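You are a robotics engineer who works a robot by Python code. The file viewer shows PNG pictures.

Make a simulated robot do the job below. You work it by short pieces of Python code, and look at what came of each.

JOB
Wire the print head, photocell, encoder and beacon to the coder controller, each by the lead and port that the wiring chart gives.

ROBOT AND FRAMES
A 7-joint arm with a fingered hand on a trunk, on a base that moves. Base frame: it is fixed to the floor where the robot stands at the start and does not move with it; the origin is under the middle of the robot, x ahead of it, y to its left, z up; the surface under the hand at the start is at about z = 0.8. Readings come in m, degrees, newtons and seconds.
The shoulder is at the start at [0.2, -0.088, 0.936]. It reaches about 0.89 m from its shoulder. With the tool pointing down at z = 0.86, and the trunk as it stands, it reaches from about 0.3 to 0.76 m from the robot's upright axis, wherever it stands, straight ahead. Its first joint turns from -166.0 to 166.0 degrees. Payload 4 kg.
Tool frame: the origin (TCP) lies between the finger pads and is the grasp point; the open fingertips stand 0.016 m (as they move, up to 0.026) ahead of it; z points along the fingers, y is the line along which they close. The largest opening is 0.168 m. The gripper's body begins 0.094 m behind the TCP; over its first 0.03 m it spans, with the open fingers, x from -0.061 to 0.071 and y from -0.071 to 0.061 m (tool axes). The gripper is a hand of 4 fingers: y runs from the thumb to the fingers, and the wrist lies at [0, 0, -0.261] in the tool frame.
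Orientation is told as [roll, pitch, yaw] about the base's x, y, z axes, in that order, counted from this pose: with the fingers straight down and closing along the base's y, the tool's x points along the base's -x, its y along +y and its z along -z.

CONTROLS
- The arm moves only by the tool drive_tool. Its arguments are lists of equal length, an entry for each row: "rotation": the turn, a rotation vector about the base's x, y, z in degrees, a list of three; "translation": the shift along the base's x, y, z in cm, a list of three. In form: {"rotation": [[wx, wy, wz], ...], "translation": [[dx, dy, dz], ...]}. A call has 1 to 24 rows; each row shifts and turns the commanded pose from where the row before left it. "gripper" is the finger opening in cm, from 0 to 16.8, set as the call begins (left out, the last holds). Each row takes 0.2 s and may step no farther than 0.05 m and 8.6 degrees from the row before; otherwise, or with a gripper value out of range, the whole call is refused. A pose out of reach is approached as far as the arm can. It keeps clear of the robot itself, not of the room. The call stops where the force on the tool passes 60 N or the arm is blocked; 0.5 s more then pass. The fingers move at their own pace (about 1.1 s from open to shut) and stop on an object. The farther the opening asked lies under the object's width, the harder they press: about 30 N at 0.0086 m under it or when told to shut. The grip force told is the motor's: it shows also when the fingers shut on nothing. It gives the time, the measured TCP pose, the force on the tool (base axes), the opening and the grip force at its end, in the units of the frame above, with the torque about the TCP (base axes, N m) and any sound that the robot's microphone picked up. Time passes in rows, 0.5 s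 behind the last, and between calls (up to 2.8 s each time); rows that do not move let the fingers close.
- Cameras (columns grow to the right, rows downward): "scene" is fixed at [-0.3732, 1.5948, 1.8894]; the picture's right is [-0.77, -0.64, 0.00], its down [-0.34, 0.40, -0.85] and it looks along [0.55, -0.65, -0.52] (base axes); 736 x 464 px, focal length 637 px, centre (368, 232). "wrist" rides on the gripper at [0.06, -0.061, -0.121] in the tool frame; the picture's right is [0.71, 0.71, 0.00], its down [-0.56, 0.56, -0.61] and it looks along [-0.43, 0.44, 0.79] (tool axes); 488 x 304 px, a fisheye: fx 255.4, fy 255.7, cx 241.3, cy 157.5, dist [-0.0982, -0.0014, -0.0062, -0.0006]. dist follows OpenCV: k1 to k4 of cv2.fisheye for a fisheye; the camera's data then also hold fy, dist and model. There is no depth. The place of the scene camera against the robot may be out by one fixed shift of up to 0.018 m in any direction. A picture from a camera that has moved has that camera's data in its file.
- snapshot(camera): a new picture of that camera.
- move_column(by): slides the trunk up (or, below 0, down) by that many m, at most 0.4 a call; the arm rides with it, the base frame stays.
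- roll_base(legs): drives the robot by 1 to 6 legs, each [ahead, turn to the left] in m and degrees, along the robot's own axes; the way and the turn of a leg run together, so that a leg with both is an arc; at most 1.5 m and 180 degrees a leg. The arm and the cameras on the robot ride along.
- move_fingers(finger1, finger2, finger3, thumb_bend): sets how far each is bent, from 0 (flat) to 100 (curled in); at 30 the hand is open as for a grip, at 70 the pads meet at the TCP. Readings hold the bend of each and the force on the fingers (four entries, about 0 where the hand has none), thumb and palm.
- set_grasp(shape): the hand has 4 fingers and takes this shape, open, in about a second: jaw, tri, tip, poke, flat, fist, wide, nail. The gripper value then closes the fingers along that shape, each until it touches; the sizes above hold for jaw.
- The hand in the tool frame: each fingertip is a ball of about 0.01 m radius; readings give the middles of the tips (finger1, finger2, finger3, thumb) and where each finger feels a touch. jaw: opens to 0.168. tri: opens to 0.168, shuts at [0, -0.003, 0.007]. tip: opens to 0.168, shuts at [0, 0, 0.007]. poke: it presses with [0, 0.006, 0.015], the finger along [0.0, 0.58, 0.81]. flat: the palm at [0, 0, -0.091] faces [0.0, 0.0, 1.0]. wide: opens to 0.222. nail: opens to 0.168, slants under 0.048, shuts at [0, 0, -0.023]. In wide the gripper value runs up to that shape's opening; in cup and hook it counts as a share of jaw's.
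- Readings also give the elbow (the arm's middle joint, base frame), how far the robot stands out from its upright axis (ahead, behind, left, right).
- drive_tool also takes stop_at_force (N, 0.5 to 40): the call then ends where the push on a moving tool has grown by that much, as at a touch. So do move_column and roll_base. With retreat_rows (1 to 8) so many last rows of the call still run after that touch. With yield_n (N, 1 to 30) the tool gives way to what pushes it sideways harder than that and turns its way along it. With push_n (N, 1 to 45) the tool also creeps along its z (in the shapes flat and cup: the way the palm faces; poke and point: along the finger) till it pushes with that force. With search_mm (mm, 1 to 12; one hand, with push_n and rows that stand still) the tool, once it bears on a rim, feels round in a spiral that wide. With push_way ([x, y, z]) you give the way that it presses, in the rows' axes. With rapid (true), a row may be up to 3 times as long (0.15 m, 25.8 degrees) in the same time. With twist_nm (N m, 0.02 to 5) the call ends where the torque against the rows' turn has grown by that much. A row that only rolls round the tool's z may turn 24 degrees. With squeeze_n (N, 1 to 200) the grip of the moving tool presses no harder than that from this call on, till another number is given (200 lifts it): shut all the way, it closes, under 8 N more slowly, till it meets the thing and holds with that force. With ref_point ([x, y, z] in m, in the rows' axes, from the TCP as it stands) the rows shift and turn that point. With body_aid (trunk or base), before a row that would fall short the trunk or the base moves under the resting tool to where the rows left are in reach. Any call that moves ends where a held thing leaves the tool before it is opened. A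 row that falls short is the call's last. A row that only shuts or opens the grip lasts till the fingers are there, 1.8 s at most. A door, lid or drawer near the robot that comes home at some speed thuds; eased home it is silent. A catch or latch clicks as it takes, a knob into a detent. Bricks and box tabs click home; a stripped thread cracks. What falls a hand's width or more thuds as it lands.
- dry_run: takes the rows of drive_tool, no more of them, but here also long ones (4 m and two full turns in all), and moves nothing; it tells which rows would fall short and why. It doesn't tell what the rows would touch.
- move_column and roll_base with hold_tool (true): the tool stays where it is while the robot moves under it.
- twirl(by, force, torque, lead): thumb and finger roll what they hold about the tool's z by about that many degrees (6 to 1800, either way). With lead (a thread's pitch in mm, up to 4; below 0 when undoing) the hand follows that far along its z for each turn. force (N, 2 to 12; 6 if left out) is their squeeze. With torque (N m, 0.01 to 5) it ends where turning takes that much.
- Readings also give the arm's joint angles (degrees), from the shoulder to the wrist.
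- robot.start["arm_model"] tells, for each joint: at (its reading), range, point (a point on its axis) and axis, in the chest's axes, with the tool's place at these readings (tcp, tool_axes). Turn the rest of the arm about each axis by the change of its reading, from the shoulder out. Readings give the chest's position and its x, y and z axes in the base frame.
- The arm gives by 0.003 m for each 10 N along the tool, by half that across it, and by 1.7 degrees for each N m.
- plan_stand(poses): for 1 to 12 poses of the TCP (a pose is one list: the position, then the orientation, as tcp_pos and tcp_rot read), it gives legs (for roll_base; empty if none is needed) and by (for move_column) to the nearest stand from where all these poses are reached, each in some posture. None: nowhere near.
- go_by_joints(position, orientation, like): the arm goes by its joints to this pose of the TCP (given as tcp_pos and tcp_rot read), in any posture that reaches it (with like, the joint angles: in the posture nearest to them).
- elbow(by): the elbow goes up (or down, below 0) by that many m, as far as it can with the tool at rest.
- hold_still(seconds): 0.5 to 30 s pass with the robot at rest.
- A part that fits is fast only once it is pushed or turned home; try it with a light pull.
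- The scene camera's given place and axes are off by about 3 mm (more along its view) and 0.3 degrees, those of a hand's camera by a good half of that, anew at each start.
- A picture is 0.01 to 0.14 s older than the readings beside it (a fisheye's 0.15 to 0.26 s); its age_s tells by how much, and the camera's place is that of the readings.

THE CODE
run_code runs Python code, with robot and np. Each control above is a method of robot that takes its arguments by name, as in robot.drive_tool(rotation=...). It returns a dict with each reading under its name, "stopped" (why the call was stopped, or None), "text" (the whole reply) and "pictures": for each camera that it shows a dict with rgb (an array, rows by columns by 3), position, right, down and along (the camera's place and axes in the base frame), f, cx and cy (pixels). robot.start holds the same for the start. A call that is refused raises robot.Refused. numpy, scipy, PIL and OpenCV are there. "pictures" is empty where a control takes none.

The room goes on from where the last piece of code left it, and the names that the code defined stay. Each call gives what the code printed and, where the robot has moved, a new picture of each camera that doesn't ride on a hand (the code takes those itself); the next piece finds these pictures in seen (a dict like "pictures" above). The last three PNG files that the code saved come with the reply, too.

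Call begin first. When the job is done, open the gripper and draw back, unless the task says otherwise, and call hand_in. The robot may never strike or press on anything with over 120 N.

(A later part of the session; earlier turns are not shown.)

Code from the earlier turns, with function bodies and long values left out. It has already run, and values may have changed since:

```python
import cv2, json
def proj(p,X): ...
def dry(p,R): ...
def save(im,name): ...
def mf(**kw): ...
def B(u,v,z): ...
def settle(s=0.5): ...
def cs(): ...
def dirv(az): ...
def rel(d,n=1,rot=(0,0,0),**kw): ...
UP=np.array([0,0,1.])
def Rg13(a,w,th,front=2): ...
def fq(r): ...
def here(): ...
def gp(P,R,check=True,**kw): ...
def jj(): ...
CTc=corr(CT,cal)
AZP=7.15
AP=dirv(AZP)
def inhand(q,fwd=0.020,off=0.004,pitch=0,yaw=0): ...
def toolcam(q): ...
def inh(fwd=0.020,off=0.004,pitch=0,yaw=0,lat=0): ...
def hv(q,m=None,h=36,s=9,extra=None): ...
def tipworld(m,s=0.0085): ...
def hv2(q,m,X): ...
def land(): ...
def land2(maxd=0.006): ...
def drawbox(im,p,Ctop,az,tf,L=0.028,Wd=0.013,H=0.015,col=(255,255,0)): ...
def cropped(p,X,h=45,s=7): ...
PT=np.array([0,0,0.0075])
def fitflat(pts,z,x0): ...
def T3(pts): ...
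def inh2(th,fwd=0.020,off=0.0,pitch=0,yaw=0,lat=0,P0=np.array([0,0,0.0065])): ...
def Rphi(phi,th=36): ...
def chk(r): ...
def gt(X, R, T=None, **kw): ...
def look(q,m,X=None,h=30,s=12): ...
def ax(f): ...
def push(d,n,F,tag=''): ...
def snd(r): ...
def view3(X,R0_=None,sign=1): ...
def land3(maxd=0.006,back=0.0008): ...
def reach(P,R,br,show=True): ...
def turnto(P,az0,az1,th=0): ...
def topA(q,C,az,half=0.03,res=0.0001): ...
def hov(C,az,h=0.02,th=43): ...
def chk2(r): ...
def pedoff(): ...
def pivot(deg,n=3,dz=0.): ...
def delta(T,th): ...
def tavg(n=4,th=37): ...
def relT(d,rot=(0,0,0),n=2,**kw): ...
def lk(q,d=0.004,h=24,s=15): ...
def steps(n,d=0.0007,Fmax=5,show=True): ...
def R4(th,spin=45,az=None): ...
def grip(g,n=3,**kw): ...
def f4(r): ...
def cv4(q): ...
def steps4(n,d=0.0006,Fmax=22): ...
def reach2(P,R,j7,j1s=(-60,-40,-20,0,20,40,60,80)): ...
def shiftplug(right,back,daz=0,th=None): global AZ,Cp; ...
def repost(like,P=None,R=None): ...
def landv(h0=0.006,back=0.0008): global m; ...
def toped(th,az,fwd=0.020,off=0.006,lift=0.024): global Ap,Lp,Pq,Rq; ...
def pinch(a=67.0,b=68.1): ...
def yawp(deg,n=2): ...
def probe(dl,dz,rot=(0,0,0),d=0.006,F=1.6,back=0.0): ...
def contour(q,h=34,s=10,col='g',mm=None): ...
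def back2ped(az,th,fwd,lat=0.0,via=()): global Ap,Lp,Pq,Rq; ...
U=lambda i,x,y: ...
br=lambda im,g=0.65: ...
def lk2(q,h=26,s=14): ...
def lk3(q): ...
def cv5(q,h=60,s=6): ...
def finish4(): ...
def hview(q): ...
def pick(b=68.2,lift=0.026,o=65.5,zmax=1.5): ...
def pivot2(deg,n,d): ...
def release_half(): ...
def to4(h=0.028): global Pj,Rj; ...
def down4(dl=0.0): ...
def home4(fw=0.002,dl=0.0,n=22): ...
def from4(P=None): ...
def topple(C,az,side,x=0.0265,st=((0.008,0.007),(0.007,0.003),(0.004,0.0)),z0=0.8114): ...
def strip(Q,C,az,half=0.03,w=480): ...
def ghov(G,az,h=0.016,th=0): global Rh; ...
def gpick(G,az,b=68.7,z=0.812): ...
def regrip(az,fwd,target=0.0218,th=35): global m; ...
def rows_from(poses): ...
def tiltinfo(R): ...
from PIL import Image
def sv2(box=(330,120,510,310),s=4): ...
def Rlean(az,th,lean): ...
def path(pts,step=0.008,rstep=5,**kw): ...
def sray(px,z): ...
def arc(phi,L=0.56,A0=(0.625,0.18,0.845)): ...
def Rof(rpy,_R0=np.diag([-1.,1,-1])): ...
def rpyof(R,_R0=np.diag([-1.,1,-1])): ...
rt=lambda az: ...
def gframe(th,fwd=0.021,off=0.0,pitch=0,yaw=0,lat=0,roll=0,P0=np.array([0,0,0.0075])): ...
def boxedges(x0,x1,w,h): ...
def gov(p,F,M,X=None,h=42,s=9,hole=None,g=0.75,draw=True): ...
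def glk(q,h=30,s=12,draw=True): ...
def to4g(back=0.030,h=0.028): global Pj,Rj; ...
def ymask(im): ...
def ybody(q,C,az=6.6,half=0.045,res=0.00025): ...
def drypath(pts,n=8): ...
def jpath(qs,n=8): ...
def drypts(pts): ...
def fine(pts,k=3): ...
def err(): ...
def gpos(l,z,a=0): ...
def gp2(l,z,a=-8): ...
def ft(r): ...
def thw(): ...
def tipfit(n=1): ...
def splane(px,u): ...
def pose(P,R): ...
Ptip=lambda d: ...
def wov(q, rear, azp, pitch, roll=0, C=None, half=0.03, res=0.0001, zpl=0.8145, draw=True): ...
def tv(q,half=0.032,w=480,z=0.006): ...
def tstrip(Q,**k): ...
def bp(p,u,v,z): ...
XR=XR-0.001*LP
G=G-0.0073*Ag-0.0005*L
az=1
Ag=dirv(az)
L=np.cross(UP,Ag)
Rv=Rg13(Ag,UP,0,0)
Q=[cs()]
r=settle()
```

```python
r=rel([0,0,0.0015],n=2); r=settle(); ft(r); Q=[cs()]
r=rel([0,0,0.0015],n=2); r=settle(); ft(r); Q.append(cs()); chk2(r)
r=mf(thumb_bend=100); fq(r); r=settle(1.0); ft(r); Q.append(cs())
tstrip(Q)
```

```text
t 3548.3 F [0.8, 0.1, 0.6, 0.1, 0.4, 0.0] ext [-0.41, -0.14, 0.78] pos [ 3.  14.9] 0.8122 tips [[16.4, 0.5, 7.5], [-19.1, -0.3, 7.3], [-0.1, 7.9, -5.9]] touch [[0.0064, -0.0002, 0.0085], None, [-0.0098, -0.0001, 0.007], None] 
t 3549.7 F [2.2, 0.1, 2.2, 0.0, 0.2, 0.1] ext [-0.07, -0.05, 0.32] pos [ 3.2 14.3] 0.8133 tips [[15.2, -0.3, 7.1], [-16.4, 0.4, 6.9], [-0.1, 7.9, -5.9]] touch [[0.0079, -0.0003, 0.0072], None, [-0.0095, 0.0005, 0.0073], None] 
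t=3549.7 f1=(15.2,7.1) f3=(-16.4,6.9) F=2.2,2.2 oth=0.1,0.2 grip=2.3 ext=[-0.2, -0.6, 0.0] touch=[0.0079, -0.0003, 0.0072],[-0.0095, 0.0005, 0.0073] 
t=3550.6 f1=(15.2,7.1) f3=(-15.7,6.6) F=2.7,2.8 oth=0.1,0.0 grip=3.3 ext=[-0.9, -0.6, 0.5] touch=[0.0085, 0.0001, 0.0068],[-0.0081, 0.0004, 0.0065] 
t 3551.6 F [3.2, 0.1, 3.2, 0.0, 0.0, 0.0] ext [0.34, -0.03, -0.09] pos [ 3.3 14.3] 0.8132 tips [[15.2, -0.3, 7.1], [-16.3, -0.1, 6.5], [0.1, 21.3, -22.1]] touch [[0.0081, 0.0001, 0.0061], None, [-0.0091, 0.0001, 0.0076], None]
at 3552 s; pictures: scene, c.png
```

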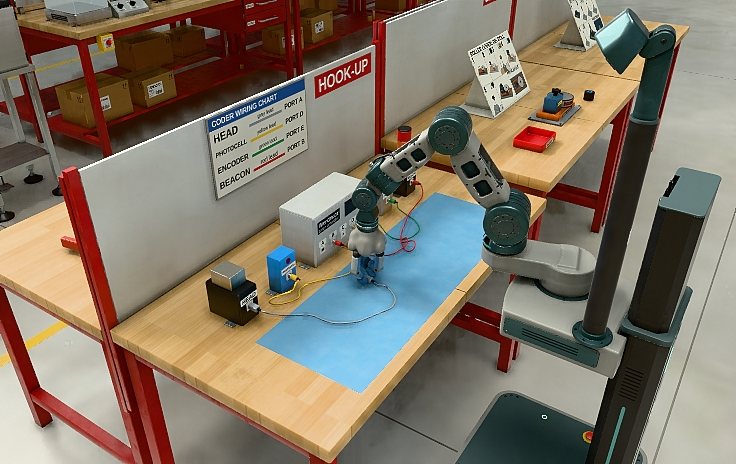

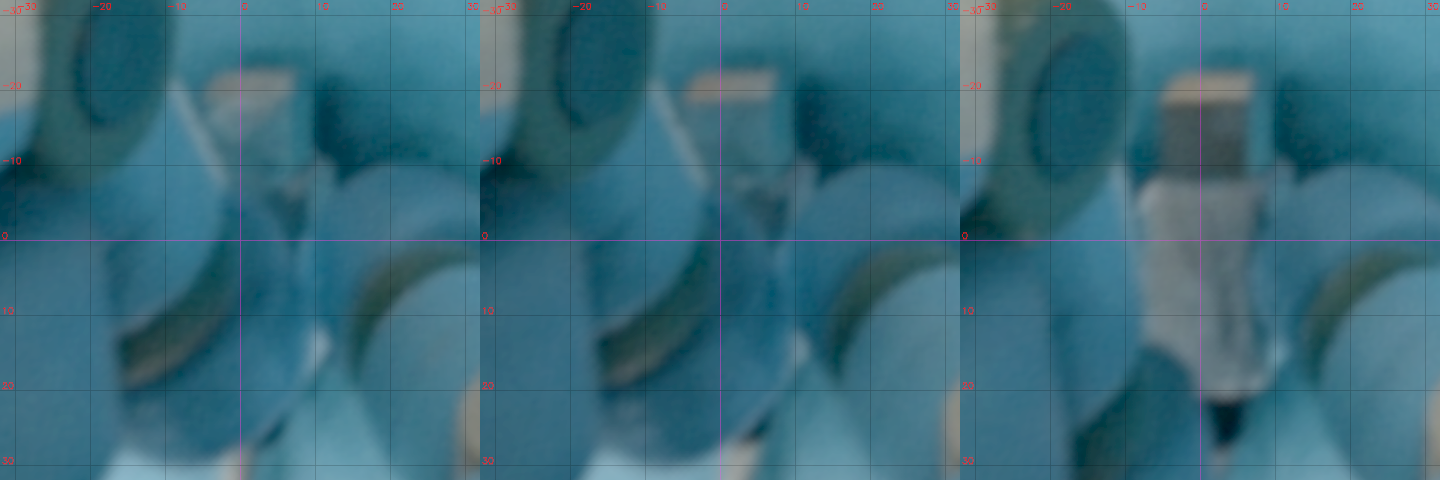

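```python
q=Q[-1]
ims=[]
for off,fw in ((0.002,0.012),(0.0045,0.012)):
    F_,M_=gframe(0,fw,off,0,0,0.0003,0,P0=np.array([0,0,0.009]))
    ims.append(gov(toolcam(q),F_,M_,X=np.array([0,-0.004,0.012]),h=40,s=8))
ims.append(gov(toolcam(q),F_,M_,X=np.array([0,-0.004,0.012]),h=40,s=8,draw=False))
save(np.hstack(ims),'c.png')
```

```text
at 3552 s; pictures: c.png
```

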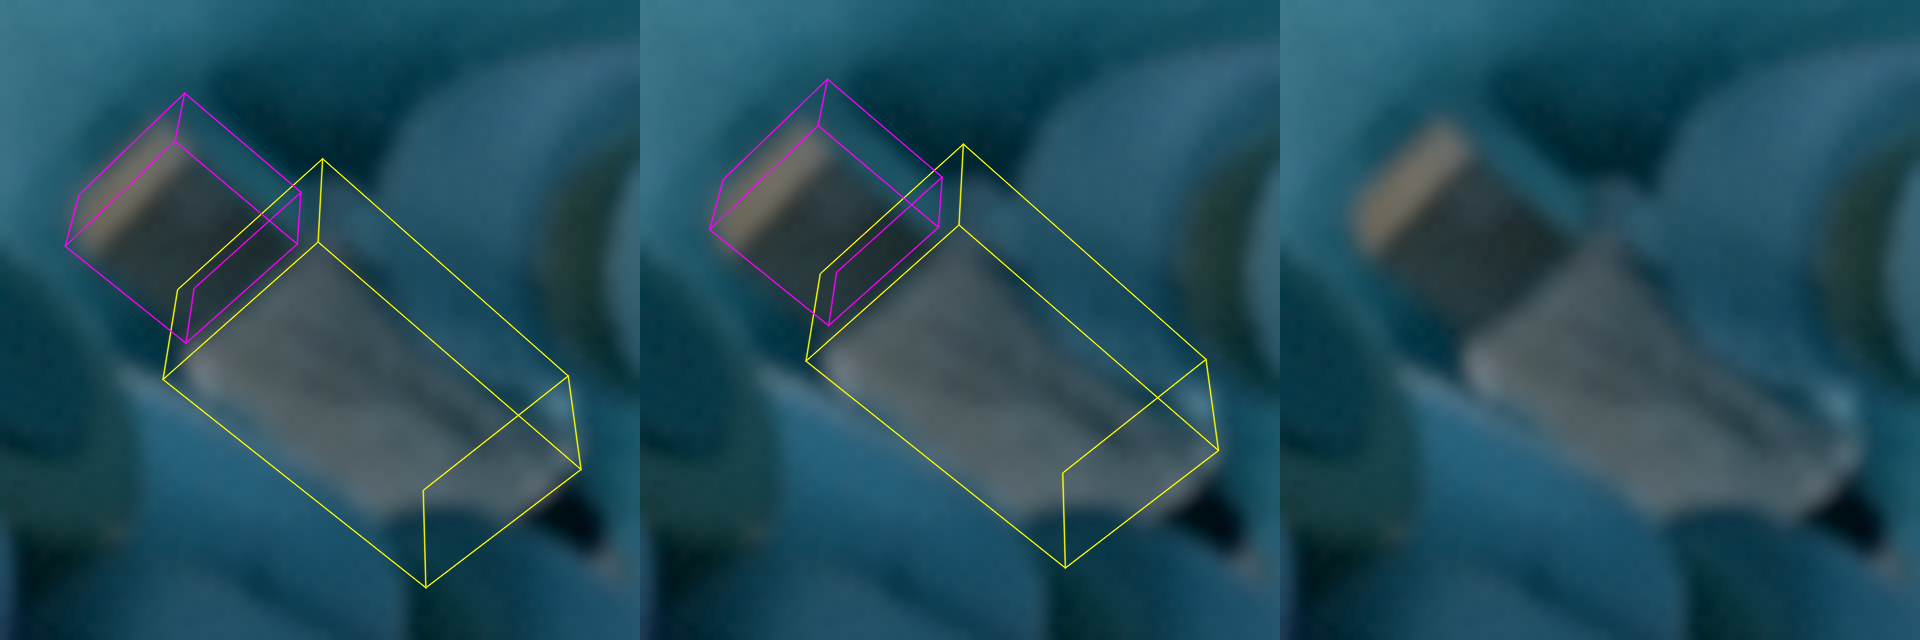

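```python
def tv2(q,half=0.032,w=480):
    C=q['tp']+q['tR']@np.array([0,0,0.007])+0.004*Ag+[0,0,0.002]
    return cv2.resize(topA(q,C,az,half),(w,w))
def wstrip(Q):
    ims=[tv2(x) for x in Q]
    while len(ims)%3: ims.append(np.zeros_like(ims[0]))
    save(br(np.vstack([np.hstack(ims[i:i+3]) for i in range(0,len(ims),3)]),0.55),'c.png')
r=rel([0,0,0.0012],n=1); r=settle(); ft(r); Q=[cs()]
for i in range(3):
    r=pivot2(8,4,[0,0,0.0002]); r=settle(); ft(r); chk2(r); print('theta',thw()); Q.append(cs())
wstrip(Q)
```

```text
t 3552.7 F [3.1, 0.0, 3.1, 0.0, 0.0, 0.0] ext [0.11, 0.15, -0.1] pos [ 2.9 15.5] 0.8143 tips [[15.2, -0.3, 7.1], [-16.3, -0.1, 6.5], [0.1, 21.3, -22.1]] touch [[0.0079, 0.0004, 0.0061], None, [-0.0088, -0.0001, 0.0066], None] 
t 3554.3 F [3.2, 0.0, 3.0, 0.0, 0.0, 0.1] ext [0.08, 0.07, -0.17] pos [ 3.3 14.4] 0.8142 tips [[15.2, -0.3, 7.1], [-16.3, -0.1, 6.5], [0.1, 21.3, -22.1]] touch [[0.0077, -0.0006, 0.0062], None, [-0.0091, 0.0003, 0.0073], None] 
t=3554.3 f1=(15.2,7.1) f3=(-16.3,6.5) F=3.2,3.0 oth=0.0,0.0 grip=2.9 ext=[0.3, 0.8, 0.2] touch=[0.0077, -0.0006, 0.0062],[-0.0091, 0.0003, 0.0073] 
theta 8.000501894757392
t 3555.9 F [3.1, 0.1, 3.1, 0.0, 0.0, 0.0] ext [-0.13, 0.35, -0.26] pos [ 2.3 14.8] 0.8167 tips [[15.2, -0.3, 7.1], [-16.3, -0.1, 6.5], [0.1, 21.3, -22.1]] touch [[0.0079, 0.0006, 0.0059], None, [-0.0084, 0.0, 0.0067], None] 
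t=3555.9 f1=(15.2,7.1) f3=(-16.3,6.5) F=3.1,3.1 oth=0.1,0.0 grip=3.1 ext=[0.2, 0.1, -0.5] touch=[0.0079, 0.0006, 0.0059],[-0.0084, 0.0, 0.0067] 
theta 15.798208657587038
t 3557.8 F [3.0, 0.0, 3.1, 0.0, 0.1, 0.1] ext [-0.08, -0.14, 0.15] pos [ 4.2 14.4] 0.816 tips [[15.2, -0.3, 7.1], [-16.3, -0.1, 6.5], [0.1, 21.3, -22.1]] touch [[0.0082, 0.0004, 0.005], None, [-0.0086, 0.0001, 0.0071], None] 
t=3557.8 f1=(15.2,7.1) f3=(-16.3,6.5) F=3.0,3.1 oth=0.0,0.1 grip=2.8 ext=[-0.7, 0.1, 0.1] touch=[0.0082, 0.0004, 0.005],[-0.0086, 0.0001, 0.0071] 
theta 23.99937834750775
at 3558 s; pictures: scene, c.png
```

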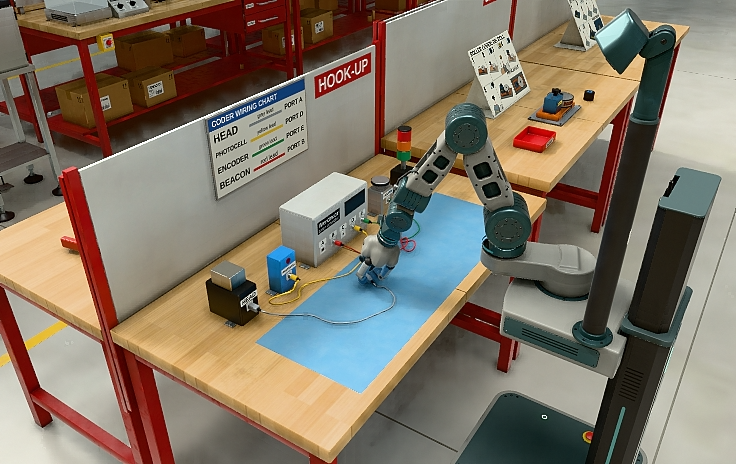

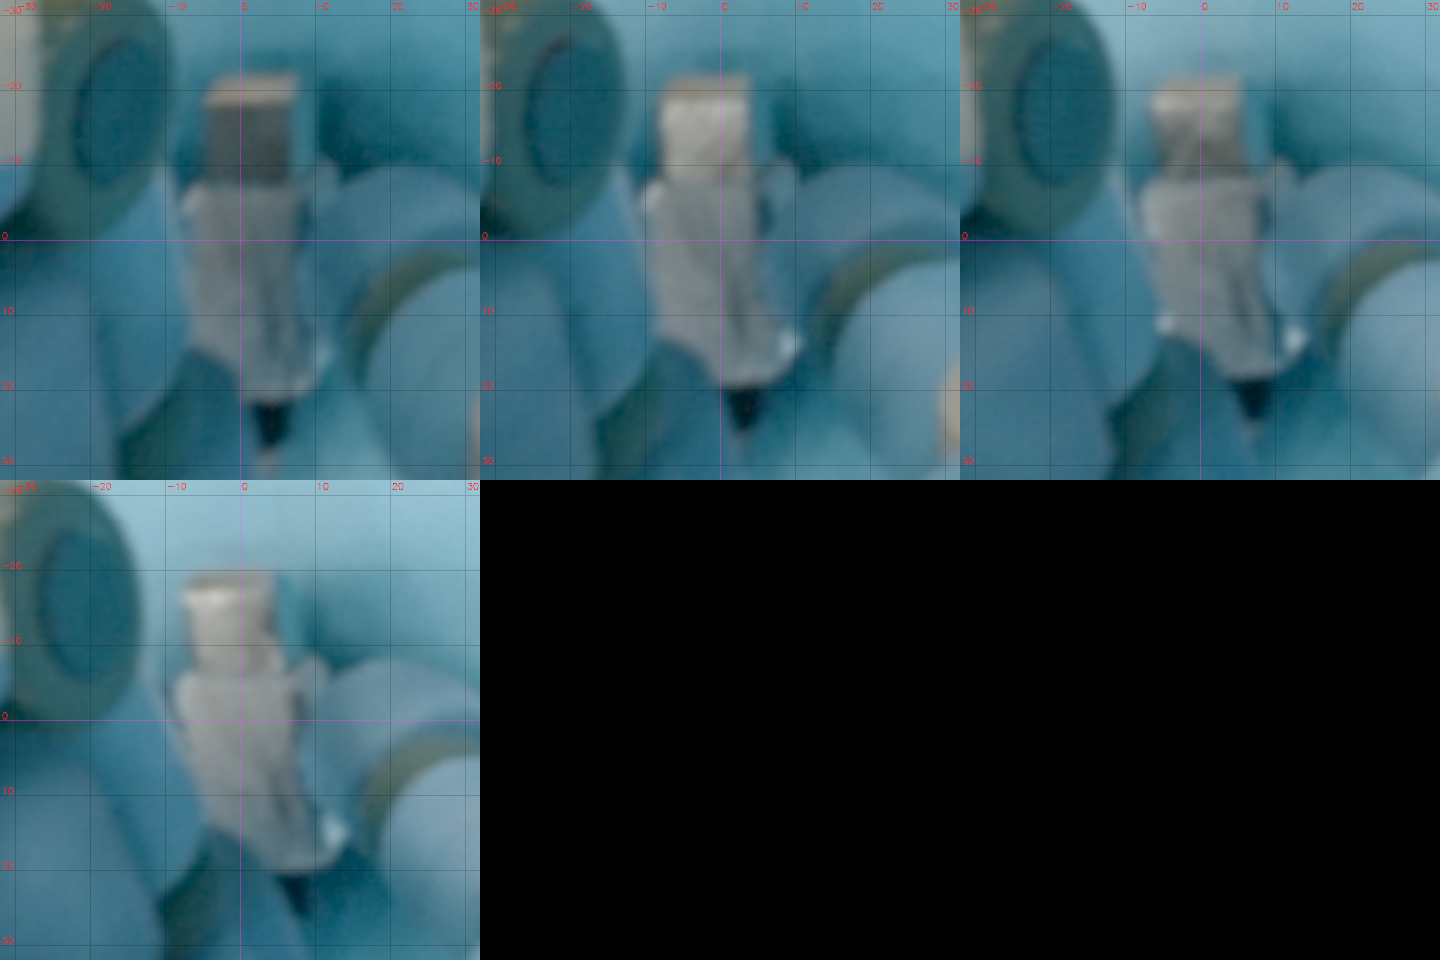

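```python
Q=[]
for i in range(3):
    r=pivot2(8.5,4,np.array([0,0,-0.0003])+0.0005*Ag); r=settle(); ft(r); chk2(r); print('theta',thw()); Q.append(cs())
q=Q[-1]; ims=[]
for th_ in (26,34):
    F_,M_=gframe(th_,0.012,0.002,0,0,0.0003,0,P0=np.array([0,0,0.009]))
    ims.append(gov(toolcam(q),F_,M_,X=np.array([0,-0.004,0.012]),h=40,s=8))
ims.append(gov(toolcam(q),F_,M_,X=np.array([0,-0.004,0.012]),h=40,s=8,draw=False))
save(np.hstack(ims),'b.png'); wstrip(Q)
```

```text
t 3559.9 F [2.2, 0.0, 2.3, 0.0, 0.0, 0.1] ext [-0.28, -0.05, -0.04] pos [ 4.  15.1] 0.8162 tips [[14.9, -0.4, 5.8], [-16.0, -0.4, 6.0], [0.1, 21.3, -22.1]] touch [[0.009, -0.0003, 0.0055], None, [-0.0088, 0.0002, 0.0066], None] 
t=3559.9 f1=(14.9,5.8) f3=(-16.0,6.0) F=2.2,2.3 oth=0.0,0.0 grip=2.2 ext=[-0.3, -0.3, 0.4] touch=[0.009, -0.0003, 0.0055],[-0.0088, 0.0002, 0.0066] 
theta 32.400025168428805
t 3561.8 F [1.8, 0.1, 1.8, 0.1, 0.0, 0.0] ext [0.17, 0.15, -0.22] pos [ 3.5 15.8] 0.8149 tips [[14.9, -0.4, 5.8], [-15.5, -0.3, 4.9], [0.1, 21.3, -22.1]] touch [[0.0093, 0.0002, 0.0059], None, [-0.0074, 0.0004, 0.0057], None] 
t=3561.8 f1=(14.9,5.8) f3=(-15.5,4.9) F=1.8,1.8 oth=0.1,0.0 grip=1.6 ext=[-0.1, 0.1, -0.4] touch=[0.0093, 0.0002, 0.0059],[-0.0074, 0.0004, 0.0057] 
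theta 40.998998440738035
t 3564.0 F [1.7, 0.1, 1.6, 0.0, 0.0, 0.1] ext [0.12, 0.06, 0.02] pos [ 4.3 13.6] 0.8143 tips [[12.5, -0.3, 6.4], [-15.5, -0.3, 4.9], [0.1, 21.3, -22.1]] touch [[0.0076, 0.0001, 0.0049], None, [-0.0085, 0.0004, 0.0054], None] 
t=3564.0 f1=(12.5,6.4) f3=(-15.5,4.9) F=1.7,1.6 oth=0.1,0.0 grip=1.7 ext=[0.3, 0.0, 0.5] touch=[0.0076, 0.0001, 0.0049],[-0.0085, 0.0004, 0.0054] 
theta 49.29889605742047
at 3564 s; pictures: scene, b.png, c.png
```

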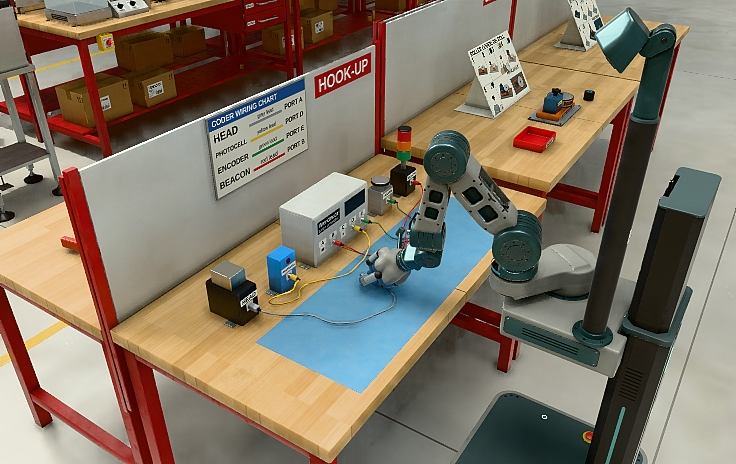

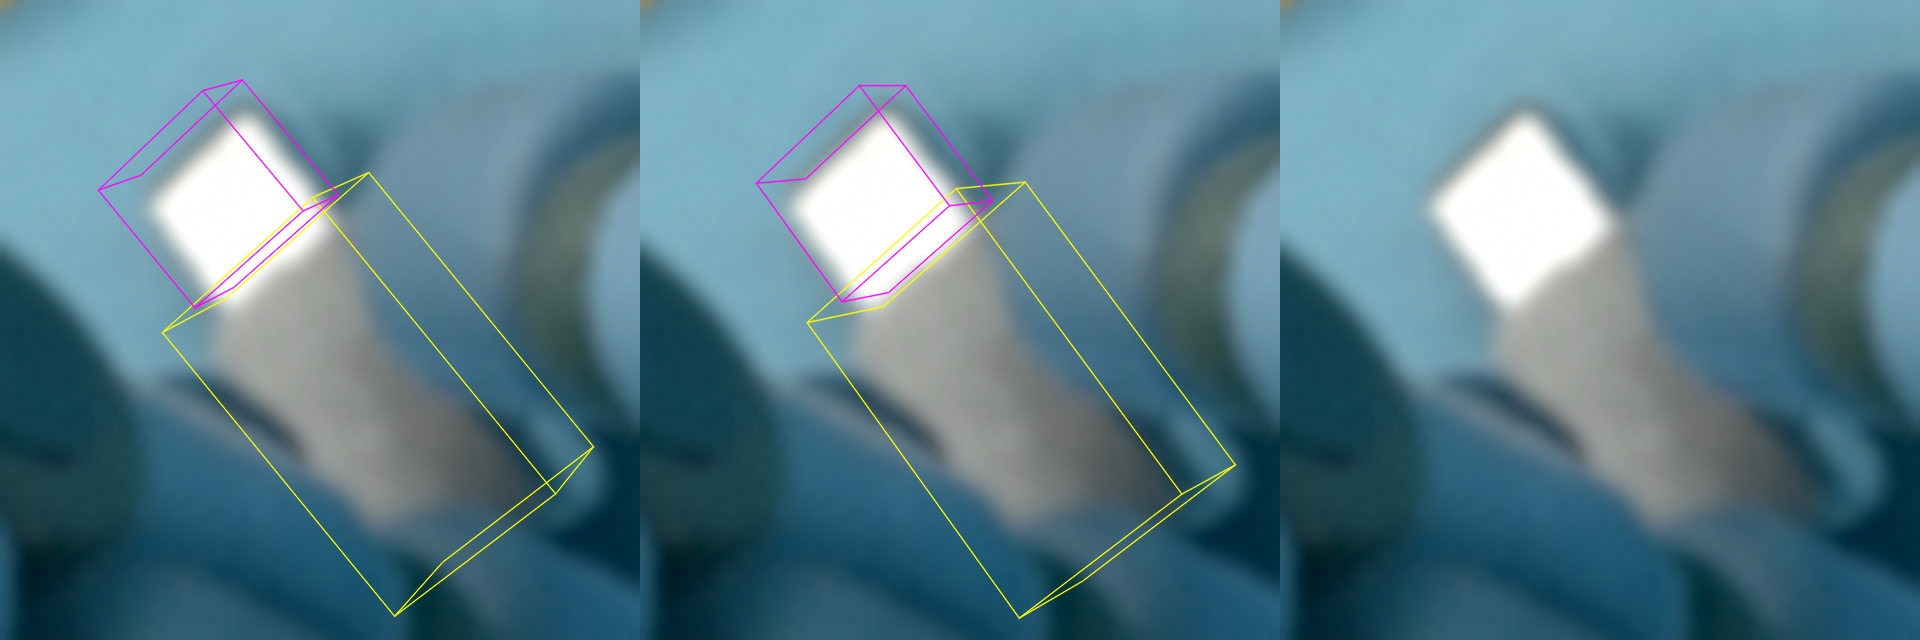

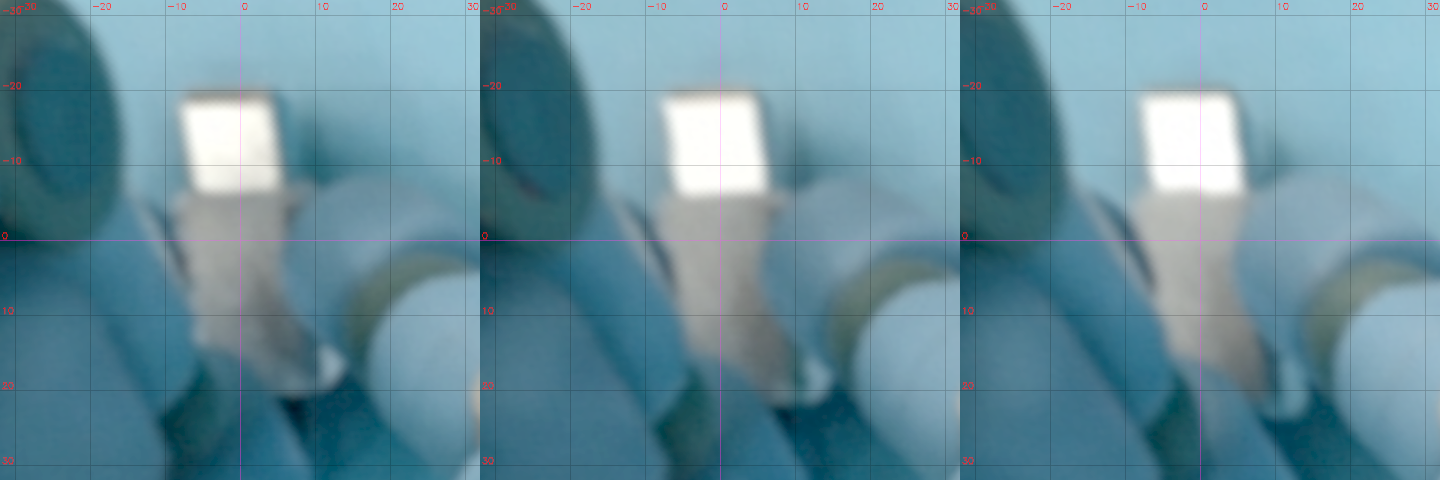

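```python
from scipy.optimize import least_squares
def fitg(pix,loc,X=np.array([0,-0.004,0.012]),h=40,s=8,lat=0.0003,th0=20,P0=np.array([0,0,0.007]),wl=3):
    c=CTc; u,v=proj(c,X); u=int(round(u)); v=int(round(v))
    uv=(np.array(pix)+0.5)/s-0.5+[u-h,v-h]; loc=np.array(loc)/1000
    def res(x):
        F,M=gframe(x[0],x[1]/1000,x[2]/1000,0,x[4],x[3]/1000,x[5],P0=P0)
        return np.r_[(proj(c,F+loc@M.T)-uv).ravel(),(x[3]-lat*1000)*wl,x[4]*0.15,x[5]*0.1]
    o=least_squares(res,[th0,12,3,0,0,0]); print('th,fwd,off,lat,yaw,roll',np.round(o.x,1),'rms',np.round(np.sqrt((o.fun**2).mean()),2)); return o.x
NT=[(12,-5.7,4),(12,5.7,4),(1.2,5.7,4),(1.2,-5.7,4)]
fitg([(245,108),(146,207),(232,313),(340,222)],NT,th0=30)
fitg([(197,155),(100,250),(195,335),(292,250)],NT,th0=0)
for i in range(3): r=settle(); ft(r)
```

```text
th,fwd,off,lat,yaw,roll [23.8  9.7  8.1  0.3 -0.5  3. ] rms 0.3
th,fwd,off,lat,yaw,roll [ 6.3  9.7  4.7  0.4  0.8 -5.2] rms 0.51
t 3564.6 F [1.6, 0.0, 1.6, 0.0, 0.0, 0.0] ext [0.16, -0.11, -0.38] pos [ 4.3 13.6] 0.8143 tips [[12.5, -0.3, 6.4], [-15.5, -0.3, 4.9], [0.1, 21.3, -22.1]] touch [[0.0077, -0.0013, 0.0063], None, [-0.0093, -0.0005, 0.0052], None] 
t 3565.1 F [1.6, 0.0, 1.5, 0.0, 0.1, 0.0] ext [0.45, -0.14, -0.38] pos [ 4.3 13.6] 0.8143 tips [[12.5, -0.3, 6.4], [-15.5, -0.3, 4.9], [0.1, 21.3, -22.1]] touch [[0.0082, -0.0004, 0.0058], None, [-0.0095, 0.0004, 0.0063], None] 
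t 3565.6 F [1.6, 0.0, 1.5, 0.0, 0.0, 0.0] ext [0.32, 0.07, 0.11] pos [ 4.3 13.6] 0.8143 tips [[12.5, -0.3, 6.4], [-15.5, -0.3, 4.9], [0.1, 21.3, -22.1]] touch [[0.0081, 0.0004, 0.0062], None, [-0.0092, 0.0, 0.0054], None]
at 3566 s; pictures: scene
```

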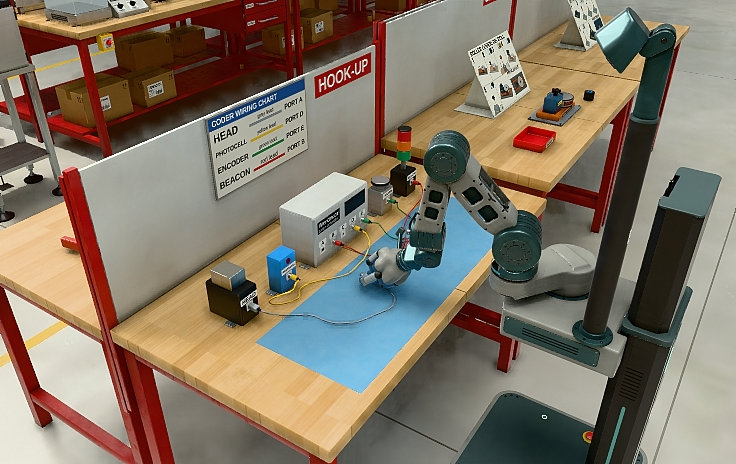

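```python
Q=[]
for i in range(3):
    r=pivot2(-thw()/(3-i),6,np.array([0,0,-0.0002])); r=settle(); ft(r); print('theta',thw()); Q.append(cs())
    if min(r['finger forces'][0],r['finger forces'][2])<0.3: break
tstrip(Q)
```

```text
t 3567.7 F [1.6, 0.1, 1.6, 0.0, 0.0, 0.1] ext [0.15, 0.07, -0.22] pos [ 4.1 13.6] 0.8153 tips [[12.5, -0.3, 6.4], [-15.5, -0.3, 4.9], [0.1, 21.3, -22.1]] touch [[0.008, 0.0003, 0.0058], None, [-0.0099, -0.0004, 0.0061], None] 
theta 33.00000000000001
t 3570.4 F [1.6, 0.0, 1.6, 0.0, 0.0, 0.1] ext [-0.17, 0.24, 0.09] pos [ 4.5 15. ] 0.8148 tips [[12.5, -0.3, 6.4], [-15.5, -0.3, 4.9], [0.1, 21.3, -22.1]] touch [[0.0075, -0.0003, 0.0057], None, [-0.0093, -0.0001, 0.0066], None] 
theta 16.599765863316023
t 3572.5 F [1.6, 0.0, 1.6, 0.1, 0.0, 0.1] ext [-0.03, 0.17, 0.03] pos [ 4.3 13.5] 0.8136 tips [[12.5, -0.3, 6.4], [-15.5, -0.3, 4.9], [0.1, 21.3, -22.1]] touch [[0.008, 0.0003, 0.0055], None, [-0.0095, -0.0009, 0.0066], None] 
theta -0.09999984769117412
at 3572 s; pictures: scene, c.png
```

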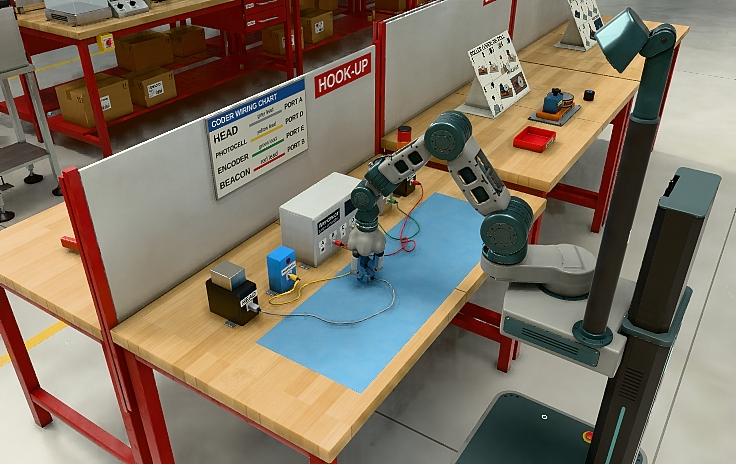

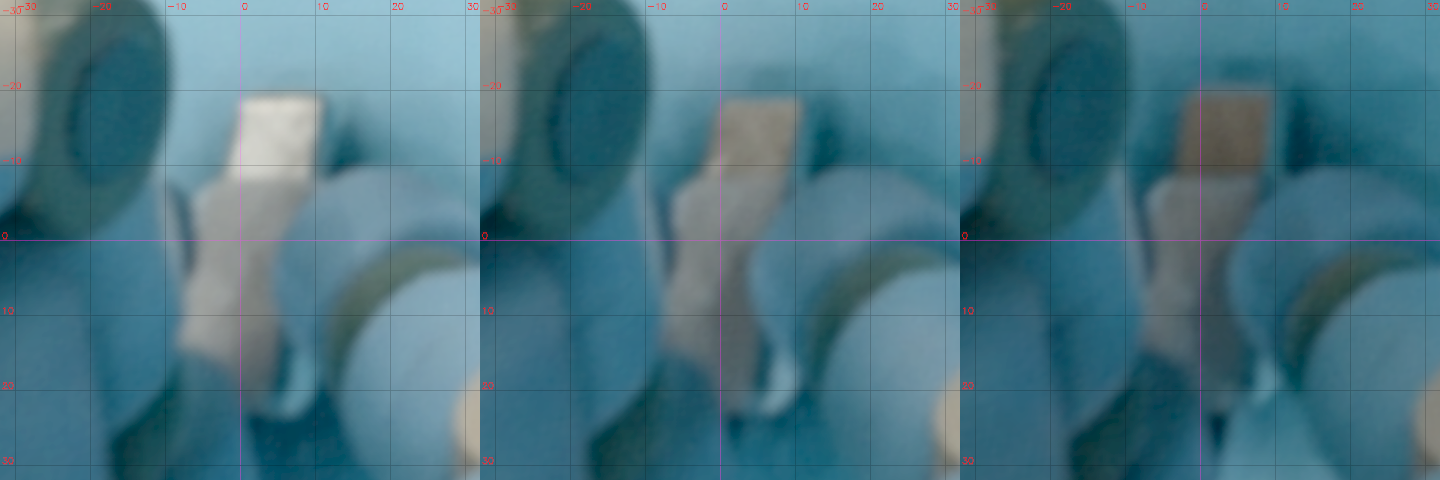

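```python
Q=[]
for i in range(8):
    r=rel([0,0,-0.0006],n=1); r=settle(); ft(r); Q.append(cs())
    t=r['touch']
    if r['mean force'][2]>6 or any(x is not None and x[2]>0.0095 for x in t): break
tstrip(Q[-6:])
```

```text
t 3573.7 F [1.6, 0.0, 1.7, 0.0, 0.0, 0.0] ext [0.46, -0.05, -0.15] pos [ 4.3 14.7] 0.8132 tips [[12.5, -0.3, 6.4], [-15.5, -0.3, 4.9], [0.1, 21.3, -22.1]] touch [[0.0074, 0.0002, 0.0057], None, [-0.0087, 0.0004, 0.0066], None] 
t 3574.9 F [1.9, 0.1, 1.8, 0.1, 0.0, 0.0] ext [-0.25, -0.04, 0.16] pos [ 3.7 15. ] 0.8138 tips [[12.5, -0.3, 6.4], [-15.5, -0.3, 4.9], [0.1, 21.3, -22.1]] touch [[0.0073, 0.0005, 0.006], None, [-0.0094, 0.0001, 0.0052], None] 
t 3575.6 F [1.9, 0.0, 1.8, 0.1, 0.0, 0.0] ext [-0.05, -0.3, -0.06] pos [ 3.7 15. ] 0.8138 tips [[12.5, -0.3, 6.4], [-15.5, -0.3, 4.9], [0.1, 21.3, -22.1]] touch [[0.0077, 0.0005, 0.0062], None, [-0.009, -0.0003, 0.0057], None] 
t 3576.5 F [1.7, 0.0, 2.0, 0.0, 0.0, 0.0] ext [-0.12, 0.21, 0.9] pos [ 4.  14.8] 0.8113 tips [[12.5, -0.3, 6.4], [-15.5, -0.3, 4.9], [0.1, 21.3, -22.1]] touch [[0.008, 0.0006, 0.0062], None, [-0.0091, -0.0001, 0.0045], None] 
t 3577.7 F [1.5, 0.0, 1.4, 0.1, 0.0, 0.1] ext [-0.21, -0.1, -0.38] pos [ 4.  14.9] 0.8116 tips [[12.5, -0.3, 6.4], [-14.1, -0.5, 4.6], [0.1, 21.3, -22.1]] touch [[0.0082, -0.0002, 0.006], None, [-0.009, 0.0001, 0.0054], None] 
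t 3578.4 F [1.4, 0.1, 1.3, 0.0, 0.0, 0.0] ext [0.0, -0.27, 0.35] pos [ 4.  14.9] 0.8116 tips [[12.5, -0.3, 6.4], [-14.1, -0.5, 4.6], [0.1, 21.3, -22.1]] touch [[0.0075, 0.0001, 0.006], None, [-0.0089, 0.0007, 0.0048], None] 
t 3579.4 F [1.3, 0.1, 1.5, 0.1, 0.1, 0.0] ext [0.12, 0.37, 0.28] pos [ 3.1 13. ] 0.8099 tips [[12.5, -0.3, 6.4], [-15.3, -0.3, 5.3], [0.1, 21.3, -22.1]] touch [[0.0085, 0.0006, 0.0062], None, [-0.0091, -0.0003, 0.0046], None] 
t 3580.2 F [1.4, 0.0, 1.5, 0.0, 0.0, 0.1] ext [-0.05, 0.28, 0.05] pos [ 3.1 13. ] 0.8099 tips [[12.5, -0.3, 6.4], [-15.3, -0.3, 5.3], [0.1, 21.3, -22.1]] touch [[0.0076, 0.001, 0.0062], None, [-0.0092, -0.0001, 0.0053], None]
at 3580 s; pictures: scene, c.png
```

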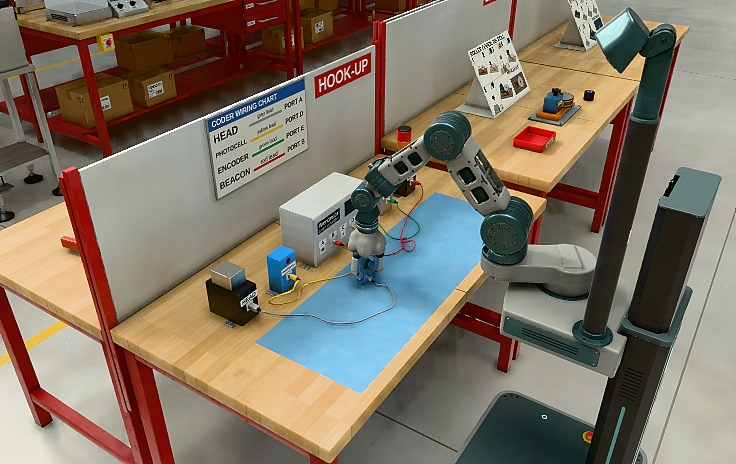

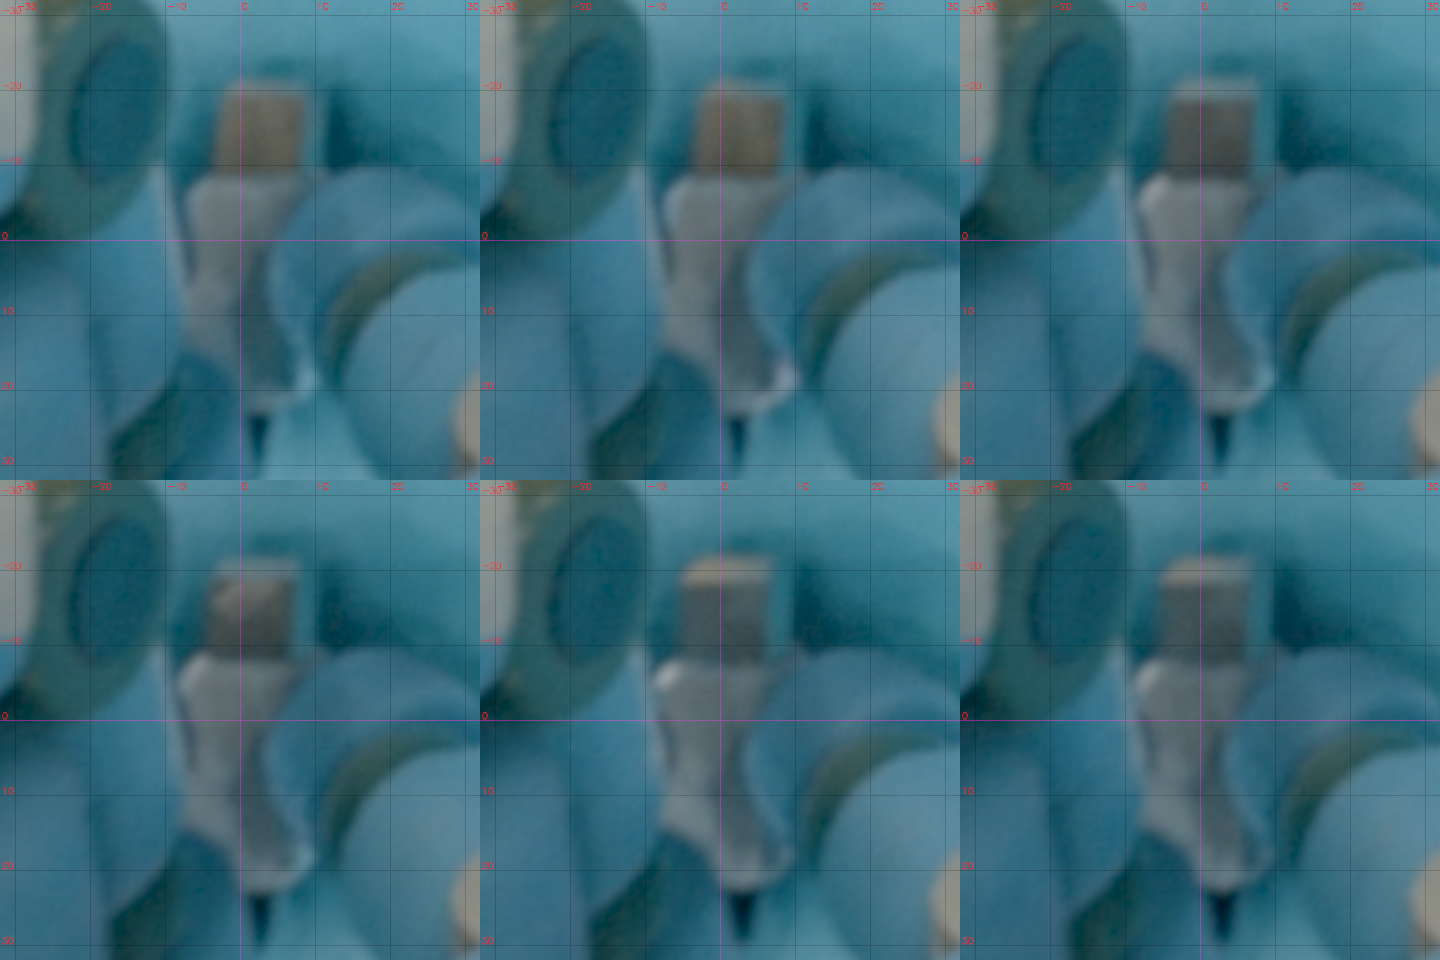

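```python
Q=[]
for i in range(6):
    r=rel([0,0,-0.0006],n=1); r=settle(); ft(r); Q.append(cs()); print(r['bend'],r['gripper_width'])
    t=r['touch']
    if r['mean force'][2]>3.5 or any(x is not None and x[2]>0.009 for x in t): break
tstrip(Q[-3:]); save(br(np.array(Image.fromarray(Q[-1]['rgb']).crop((170,60,370,230)).resize((1200,1020),Image.BICUBIC)),0.55),'b.png')
```

```text
t 3581.2 F [4.1, 0.0, 2.2, 0.0, 0.1, 0.1] ext [-0.12, 0.45, 3.26] pos [ 4.  15.2] 0.8114 tips [[18.6, -0.3, 7.2], [-13.7, 0.0, 7.1], [0.1, 21.3, -22.1]] touch [[0.0189, 0.001, 0.0185], None, [-0.014, -0.0003, 0.0188], None] 
[65.0, 100.0, 68.0, 99.0] 0.0255
at 3581 s; pictures: scene, c.png, b.png
```

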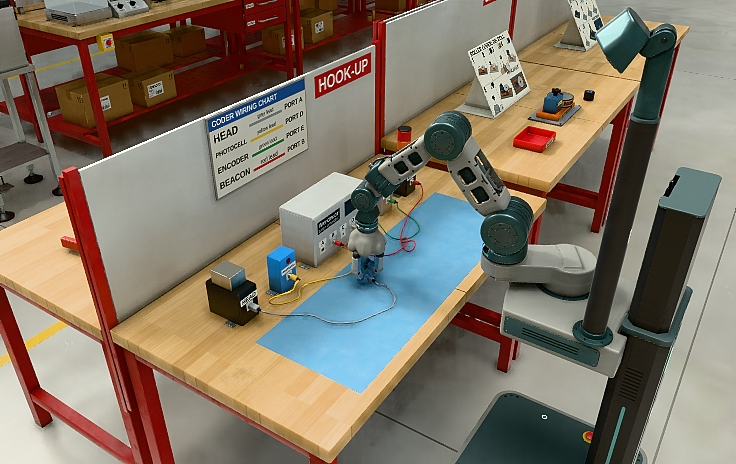

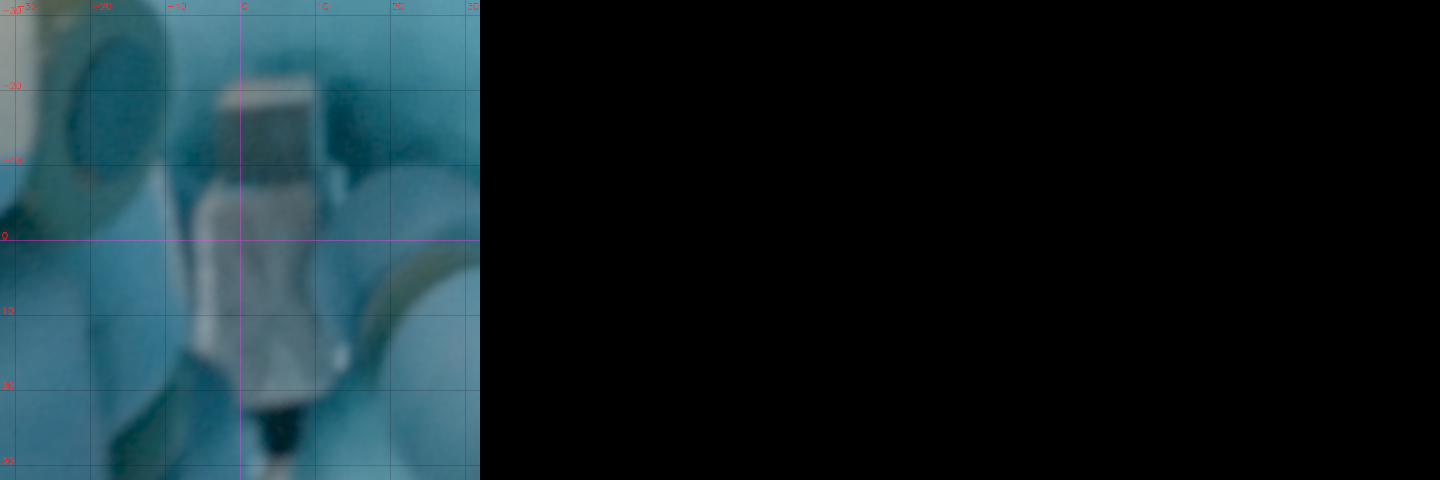

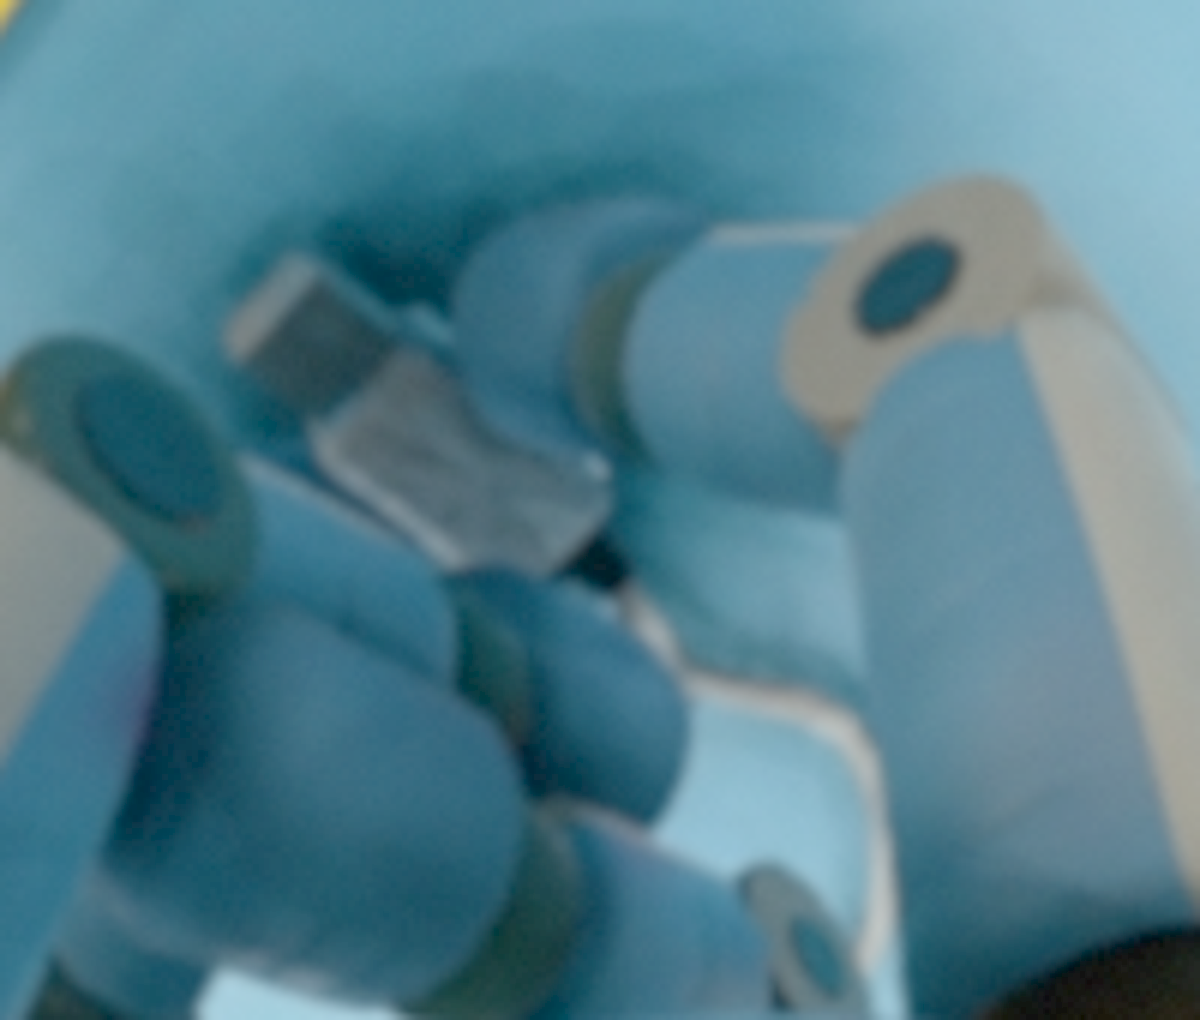

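```python
r=rel([0,0,0.002],n=1); r=mf(finger1=53,finger3=53); r=rel([0,0,0.028],n=4); jj()
r=mf(thumb_bend=74); r=mf(thumb_bend=83); r=settle(); ft(r)
gp(gp2(12,0.842,a=0),Rv,step=0.008); settle(); q=cs(); jj()
save(br(topA(q,gp2(0,0.8165,a=0),az,0.035)),'c.png')
Rt=Rg13(AP,UP,20,0); Pr=XR-0.034*AP+[0,0,0.016]
print(dry(Pr-Rt@PT,Rt))
```

```text
J [-29.8, 18.6, 26.5, 110.8, 0.0, 42.7, -163.2] elbow [0.3605, 0.3987, 1.2953] pinchB [0.6222 0.3969 0.8377]
t 3587.1 F [0.1, 0.0, 0.0, 0.0, 0.1, 0.0] ext [-0.09, -0.1, -0.26] pos [ 3.5 13.2] 0.8376 tips [[45.0, -0.4, 7.2], [-44.1, -0.2, 6.7], [-0.2, 6.9, -4.3]] touch [None, None, None, None] 
J [-29.9, 18.8, 25.3, 111.6, 0.0, 43.2, -162.7] elbow [0.3574, 0.3954, 1.2937] pinchB [0.6181 0.3961 0.8444]
every row is in reach
fingertips at the last pose, as now bent (base frame): [[0.708, 0.383, 0.865], [0.702, 0.428, 0.928], [0.696, 0.472, 0.865], [0.691, 0.427, 0.874]]
at 3588 s; pictures: scene, c.png
```

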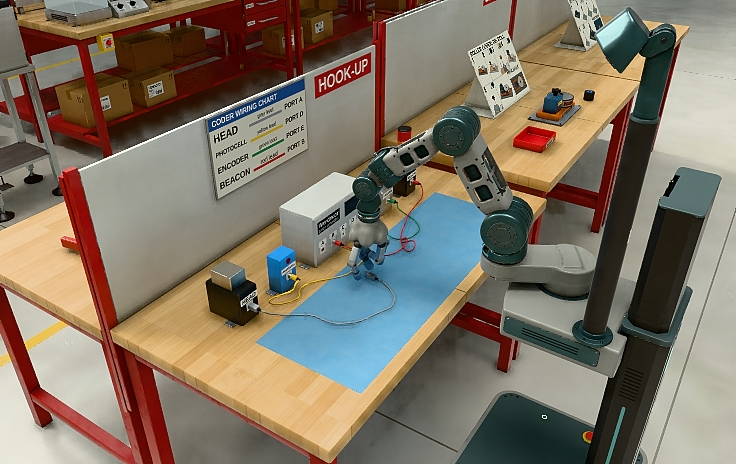

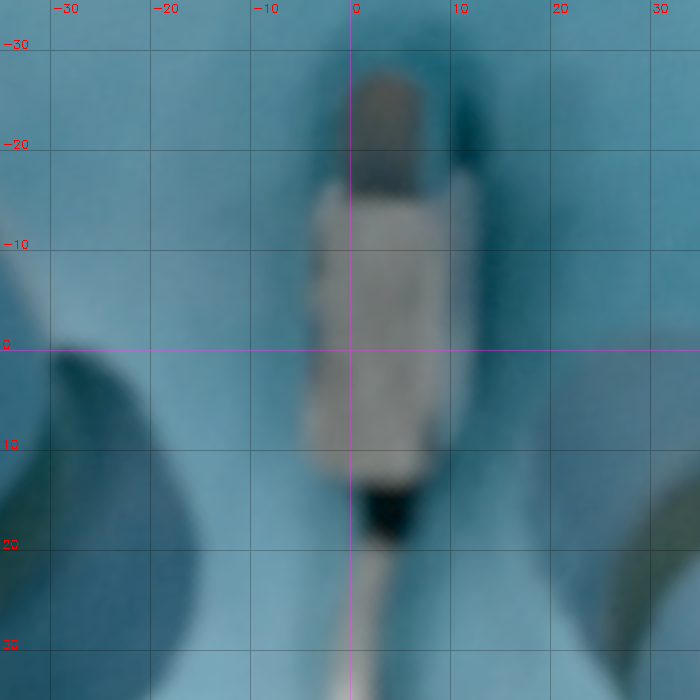

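```python
G=G+0.0008*Ag-0.0023*L
r=mf(thumb_bend=100); r=mf(finger1=64,finger3=64)
Rt=Rg13(dirv(AZP-2),UP,20,0)
Pr=XR-0.0345*AP+[0,0,0.0155]
gp(B(0.68,0.35,0.885),Rt,step=0.02); jj()
gp(Pr-0.015*AP+[0,0,0.015],Rt,step=0.01); jj()
r=rel(0.015*AP,n=6,stop_at_force=2); fq(r)
r=rel([0,0,-0.012],n=6,stop_at_force=2); fq(r); r=settle(); print(r['finger forces']); q=cs(); jj(); print(ax((here()-XR)*1000))
save(br(topA(q,XR-0.03*AP+[0,0,0.0],AZP,0.035)),'a.png')
save(sv2((300,170,410,270),8),'b.png'); save(q['rgb'],'c.png'); qreh=q
```

```text
J [-24.4, 16.1, 14.8, 121.4, 4.0, 24.1, -172.2] elbow [0.3282, 0.3653, 1.3172] pinchB [0.68   0.35   0.8842]
J [-18.9, 10.5, 23.2, 109.9, 3.7, 26.8, -172.6] elbow [0.3677, 0.3603, 1.3007] pinchB [0.7313 0.343  0.8803]
t=3595.7 f1=(21.7,6.3) f3=(-22.3,6.3) F=0.0,0.0 oth=0.1,0.0 grip=0.0 ext=[0.6, -0.7, 0.2] touch=None,None 
t=3597.3 f1=(21.7,6.3) f3=(-22.3,6.3) F=0.0,0.0 oth=0.0,0.0 grip=0.0 ext=[0.3, -0.1, 0.4] touch=None,None 
[0.0, 0.0, 0.0, 0.1, 0.0, 0.0]
J [-18.2, 9.8, 27.4, 106.2, 3.7, 26.4, -172.5] elbow [0.3883, 0.3634, 1.2933] pinchB [0.747  0.3438 0.8684]
[-33.45  -0.22  19.66]
at 3598 s; pictures: scene, a.png, b.png, c.png
```

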